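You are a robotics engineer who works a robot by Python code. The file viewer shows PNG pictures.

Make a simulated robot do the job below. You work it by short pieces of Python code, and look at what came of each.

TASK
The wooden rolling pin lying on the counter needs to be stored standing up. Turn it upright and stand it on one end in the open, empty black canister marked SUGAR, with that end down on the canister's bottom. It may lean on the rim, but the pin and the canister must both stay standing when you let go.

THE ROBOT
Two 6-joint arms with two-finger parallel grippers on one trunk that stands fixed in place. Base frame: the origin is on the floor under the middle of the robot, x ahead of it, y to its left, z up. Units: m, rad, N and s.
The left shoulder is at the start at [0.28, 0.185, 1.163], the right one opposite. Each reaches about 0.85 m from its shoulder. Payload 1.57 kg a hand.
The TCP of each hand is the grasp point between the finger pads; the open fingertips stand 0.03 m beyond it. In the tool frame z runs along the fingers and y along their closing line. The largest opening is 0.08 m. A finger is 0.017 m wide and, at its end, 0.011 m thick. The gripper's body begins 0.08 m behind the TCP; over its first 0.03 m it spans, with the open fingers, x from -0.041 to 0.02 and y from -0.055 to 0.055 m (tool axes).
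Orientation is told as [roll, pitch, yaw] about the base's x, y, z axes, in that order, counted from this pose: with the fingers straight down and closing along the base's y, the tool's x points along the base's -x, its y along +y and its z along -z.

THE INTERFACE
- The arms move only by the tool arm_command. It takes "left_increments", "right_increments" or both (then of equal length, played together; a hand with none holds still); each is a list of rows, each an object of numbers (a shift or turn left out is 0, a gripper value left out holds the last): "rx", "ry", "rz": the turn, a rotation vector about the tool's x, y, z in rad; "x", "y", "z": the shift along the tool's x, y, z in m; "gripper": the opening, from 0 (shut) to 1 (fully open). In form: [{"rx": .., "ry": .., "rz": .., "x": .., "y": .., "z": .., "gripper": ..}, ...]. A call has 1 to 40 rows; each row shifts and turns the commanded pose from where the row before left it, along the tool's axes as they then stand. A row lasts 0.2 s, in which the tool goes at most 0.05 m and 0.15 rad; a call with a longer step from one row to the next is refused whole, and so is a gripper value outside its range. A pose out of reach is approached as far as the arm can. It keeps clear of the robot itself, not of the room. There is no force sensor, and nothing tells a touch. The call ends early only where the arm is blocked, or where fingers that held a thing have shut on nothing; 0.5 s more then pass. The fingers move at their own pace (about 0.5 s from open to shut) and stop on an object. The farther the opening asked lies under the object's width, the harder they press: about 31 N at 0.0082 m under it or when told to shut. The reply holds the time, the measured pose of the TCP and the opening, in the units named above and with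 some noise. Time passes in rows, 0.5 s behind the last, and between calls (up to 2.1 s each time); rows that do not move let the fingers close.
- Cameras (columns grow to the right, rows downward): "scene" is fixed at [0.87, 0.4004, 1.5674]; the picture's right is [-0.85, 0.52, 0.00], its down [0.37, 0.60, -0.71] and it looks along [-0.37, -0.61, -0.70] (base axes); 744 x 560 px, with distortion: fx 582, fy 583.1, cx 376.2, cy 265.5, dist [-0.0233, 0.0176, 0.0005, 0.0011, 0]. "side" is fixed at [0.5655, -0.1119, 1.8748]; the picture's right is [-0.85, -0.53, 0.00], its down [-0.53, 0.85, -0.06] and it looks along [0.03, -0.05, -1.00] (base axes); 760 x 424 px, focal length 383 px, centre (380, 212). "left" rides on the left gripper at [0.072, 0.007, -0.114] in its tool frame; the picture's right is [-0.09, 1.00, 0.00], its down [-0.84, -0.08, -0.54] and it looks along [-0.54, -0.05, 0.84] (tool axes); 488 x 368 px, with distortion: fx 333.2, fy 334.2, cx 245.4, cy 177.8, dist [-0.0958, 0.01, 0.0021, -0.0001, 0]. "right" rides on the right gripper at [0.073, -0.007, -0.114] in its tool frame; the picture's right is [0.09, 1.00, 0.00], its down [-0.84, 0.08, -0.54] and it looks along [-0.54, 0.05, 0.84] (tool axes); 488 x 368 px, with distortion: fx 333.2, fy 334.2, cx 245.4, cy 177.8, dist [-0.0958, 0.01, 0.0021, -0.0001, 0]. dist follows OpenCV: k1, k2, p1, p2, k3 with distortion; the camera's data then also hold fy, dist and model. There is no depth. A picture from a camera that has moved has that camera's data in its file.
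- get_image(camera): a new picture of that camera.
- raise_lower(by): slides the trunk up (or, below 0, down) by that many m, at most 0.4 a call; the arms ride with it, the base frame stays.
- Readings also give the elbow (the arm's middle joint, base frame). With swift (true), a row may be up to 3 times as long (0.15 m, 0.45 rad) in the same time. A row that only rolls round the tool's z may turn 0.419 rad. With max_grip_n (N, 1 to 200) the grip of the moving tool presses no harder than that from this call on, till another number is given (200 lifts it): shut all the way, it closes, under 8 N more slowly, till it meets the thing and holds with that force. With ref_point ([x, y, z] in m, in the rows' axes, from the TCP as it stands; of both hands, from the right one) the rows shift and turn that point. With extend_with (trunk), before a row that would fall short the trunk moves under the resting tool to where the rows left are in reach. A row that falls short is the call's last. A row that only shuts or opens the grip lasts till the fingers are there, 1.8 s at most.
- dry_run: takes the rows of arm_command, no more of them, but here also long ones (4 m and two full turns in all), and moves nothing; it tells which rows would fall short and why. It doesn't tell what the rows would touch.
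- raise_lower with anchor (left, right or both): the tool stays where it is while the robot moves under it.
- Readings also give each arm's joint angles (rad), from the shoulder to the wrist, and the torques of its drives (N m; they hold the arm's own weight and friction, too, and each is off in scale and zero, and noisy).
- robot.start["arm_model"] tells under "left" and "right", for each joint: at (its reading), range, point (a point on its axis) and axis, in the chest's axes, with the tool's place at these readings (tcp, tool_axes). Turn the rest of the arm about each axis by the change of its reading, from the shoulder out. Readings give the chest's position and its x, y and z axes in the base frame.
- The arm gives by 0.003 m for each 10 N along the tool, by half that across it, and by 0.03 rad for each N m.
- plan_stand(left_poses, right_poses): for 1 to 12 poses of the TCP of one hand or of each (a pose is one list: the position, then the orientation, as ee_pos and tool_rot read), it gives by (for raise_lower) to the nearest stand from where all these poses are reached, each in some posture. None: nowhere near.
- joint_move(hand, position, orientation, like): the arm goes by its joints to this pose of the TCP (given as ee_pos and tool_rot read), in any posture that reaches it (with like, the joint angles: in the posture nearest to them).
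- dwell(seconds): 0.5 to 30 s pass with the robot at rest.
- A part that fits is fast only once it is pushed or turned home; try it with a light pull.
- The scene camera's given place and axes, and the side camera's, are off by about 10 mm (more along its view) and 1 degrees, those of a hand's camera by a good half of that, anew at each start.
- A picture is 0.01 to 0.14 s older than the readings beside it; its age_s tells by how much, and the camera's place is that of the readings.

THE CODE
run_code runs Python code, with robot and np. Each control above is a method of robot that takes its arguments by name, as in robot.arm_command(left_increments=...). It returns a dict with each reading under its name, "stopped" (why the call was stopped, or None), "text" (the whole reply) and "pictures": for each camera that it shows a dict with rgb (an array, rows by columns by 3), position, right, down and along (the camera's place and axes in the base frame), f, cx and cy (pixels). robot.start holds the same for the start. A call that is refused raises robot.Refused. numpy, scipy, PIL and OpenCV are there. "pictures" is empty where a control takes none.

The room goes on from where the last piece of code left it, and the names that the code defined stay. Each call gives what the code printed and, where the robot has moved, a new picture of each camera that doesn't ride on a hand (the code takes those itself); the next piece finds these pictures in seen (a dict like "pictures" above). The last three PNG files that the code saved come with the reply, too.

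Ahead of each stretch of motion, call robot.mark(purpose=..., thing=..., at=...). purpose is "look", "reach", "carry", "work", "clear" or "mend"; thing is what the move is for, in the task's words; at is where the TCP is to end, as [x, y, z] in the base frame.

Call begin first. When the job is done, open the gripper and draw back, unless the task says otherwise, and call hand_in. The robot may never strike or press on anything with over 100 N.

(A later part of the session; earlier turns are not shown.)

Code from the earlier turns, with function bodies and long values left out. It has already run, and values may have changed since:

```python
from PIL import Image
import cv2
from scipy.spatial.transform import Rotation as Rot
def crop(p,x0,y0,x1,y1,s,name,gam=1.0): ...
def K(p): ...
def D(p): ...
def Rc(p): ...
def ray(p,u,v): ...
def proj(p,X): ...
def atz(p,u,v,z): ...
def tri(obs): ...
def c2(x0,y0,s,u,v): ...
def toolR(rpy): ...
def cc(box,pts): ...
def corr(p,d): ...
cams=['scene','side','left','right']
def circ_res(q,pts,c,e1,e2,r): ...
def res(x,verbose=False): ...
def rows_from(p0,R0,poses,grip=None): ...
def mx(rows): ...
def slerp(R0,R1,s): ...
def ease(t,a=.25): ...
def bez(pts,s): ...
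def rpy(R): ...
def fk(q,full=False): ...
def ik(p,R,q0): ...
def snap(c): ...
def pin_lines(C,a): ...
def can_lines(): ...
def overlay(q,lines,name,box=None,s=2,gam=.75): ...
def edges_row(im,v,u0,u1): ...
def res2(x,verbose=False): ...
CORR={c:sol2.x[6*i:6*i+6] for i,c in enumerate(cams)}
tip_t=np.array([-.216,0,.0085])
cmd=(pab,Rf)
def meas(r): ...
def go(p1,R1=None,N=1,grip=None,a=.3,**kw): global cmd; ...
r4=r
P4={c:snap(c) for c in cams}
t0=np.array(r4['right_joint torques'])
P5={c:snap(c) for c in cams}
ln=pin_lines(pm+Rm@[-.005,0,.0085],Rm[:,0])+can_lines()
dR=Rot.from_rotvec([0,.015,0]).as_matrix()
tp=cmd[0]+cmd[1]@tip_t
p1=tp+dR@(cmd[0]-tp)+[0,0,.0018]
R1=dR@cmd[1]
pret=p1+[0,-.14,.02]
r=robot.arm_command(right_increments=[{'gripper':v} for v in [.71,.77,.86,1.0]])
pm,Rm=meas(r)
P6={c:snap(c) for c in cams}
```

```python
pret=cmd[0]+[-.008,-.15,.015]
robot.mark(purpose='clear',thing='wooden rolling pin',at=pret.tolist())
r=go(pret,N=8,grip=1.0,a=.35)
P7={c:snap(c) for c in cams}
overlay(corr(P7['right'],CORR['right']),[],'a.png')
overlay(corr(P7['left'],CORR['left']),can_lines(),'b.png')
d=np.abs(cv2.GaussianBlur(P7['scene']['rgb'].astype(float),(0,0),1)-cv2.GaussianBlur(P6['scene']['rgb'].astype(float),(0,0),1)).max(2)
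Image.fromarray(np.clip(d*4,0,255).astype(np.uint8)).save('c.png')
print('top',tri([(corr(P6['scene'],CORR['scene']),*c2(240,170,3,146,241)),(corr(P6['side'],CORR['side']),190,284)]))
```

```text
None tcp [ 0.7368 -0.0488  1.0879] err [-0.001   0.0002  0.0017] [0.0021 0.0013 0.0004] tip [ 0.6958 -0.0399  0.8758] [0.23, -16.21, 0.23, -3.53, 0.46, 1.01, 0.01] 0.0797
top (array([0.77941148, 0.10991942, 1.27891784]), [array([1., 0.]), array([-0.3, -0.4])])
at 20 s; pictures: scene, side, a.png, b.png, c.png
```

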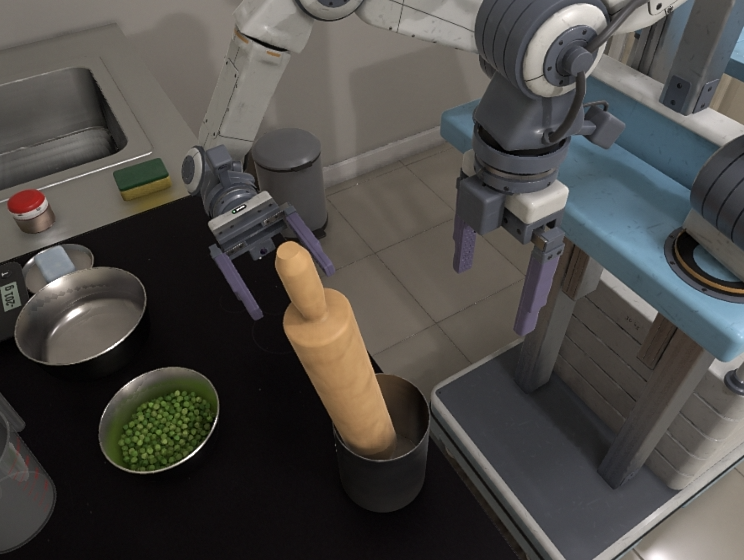

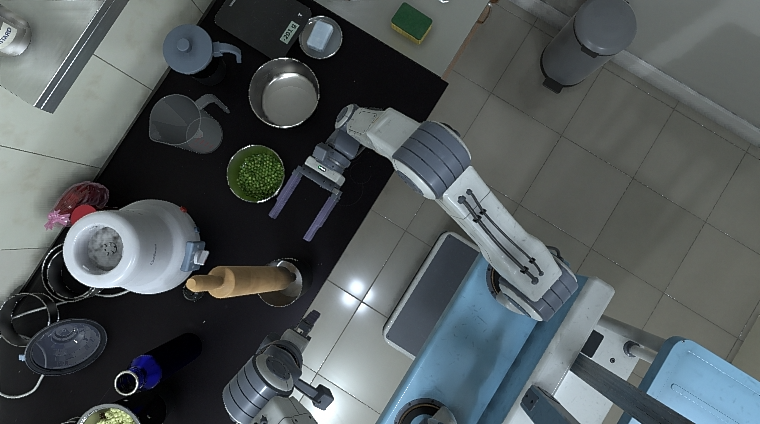

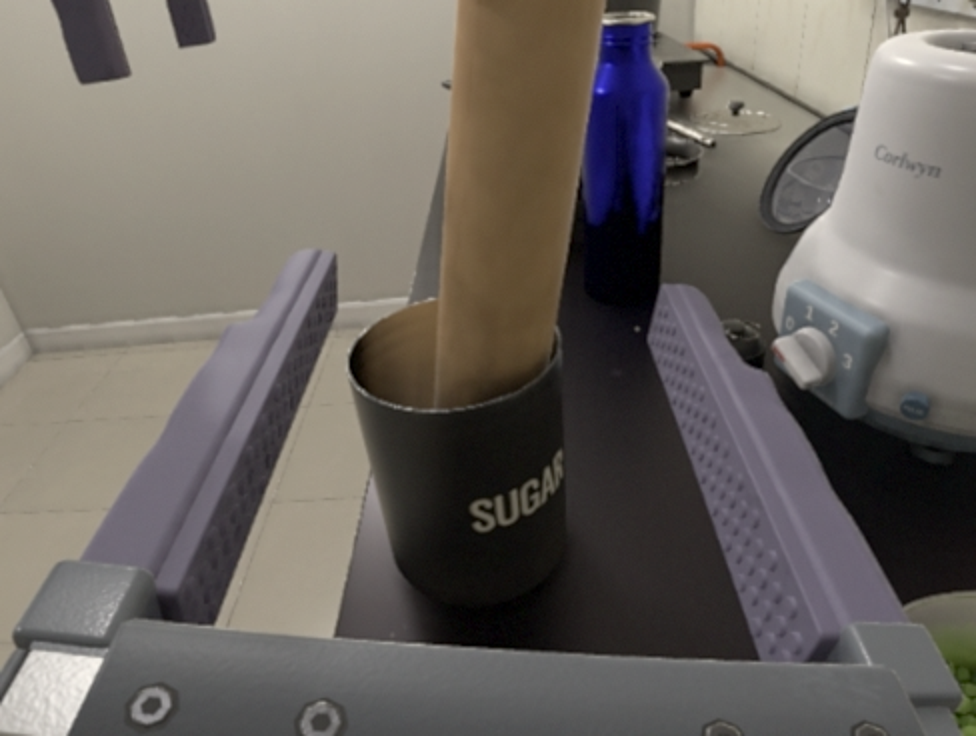

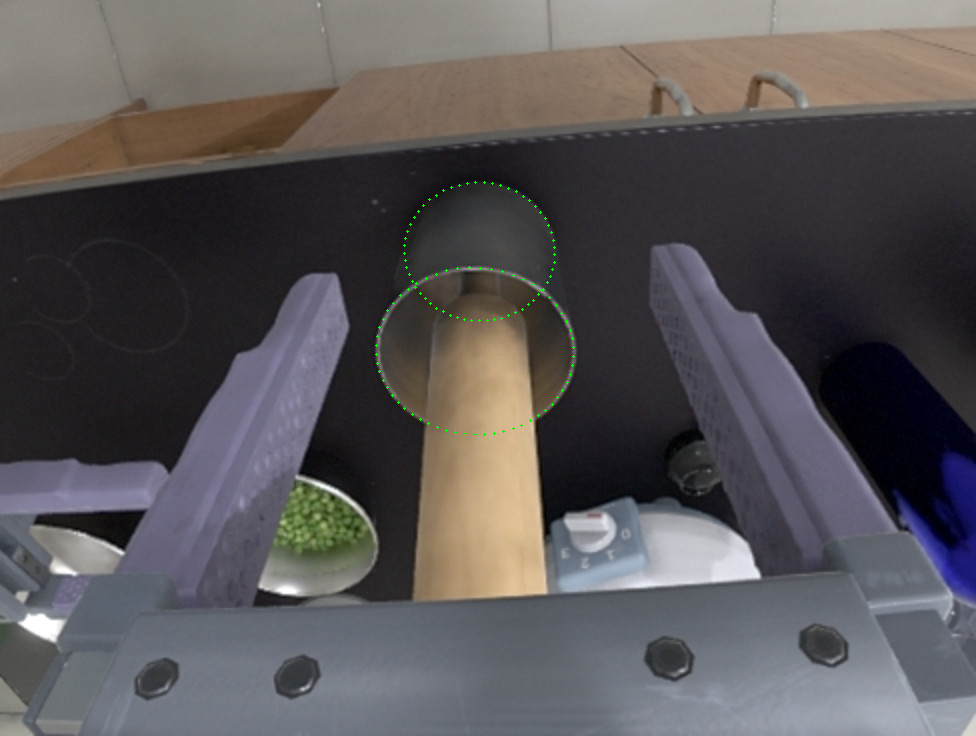

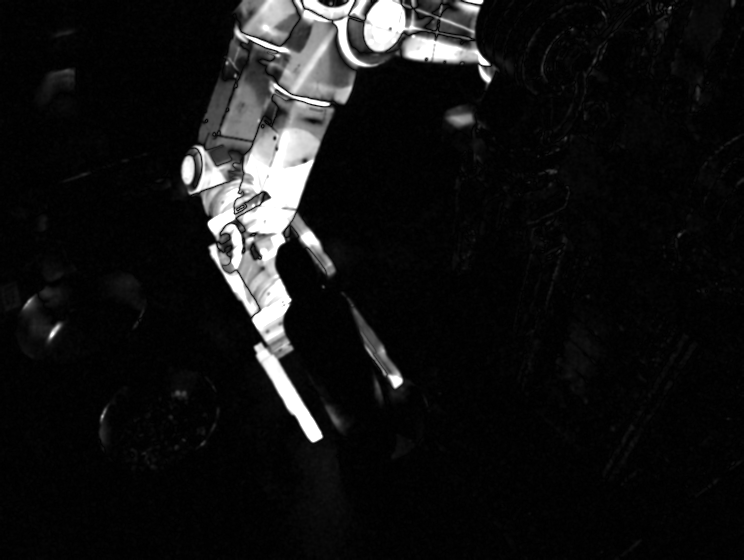

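Request:
hand_in()

```text
Handed in.
```

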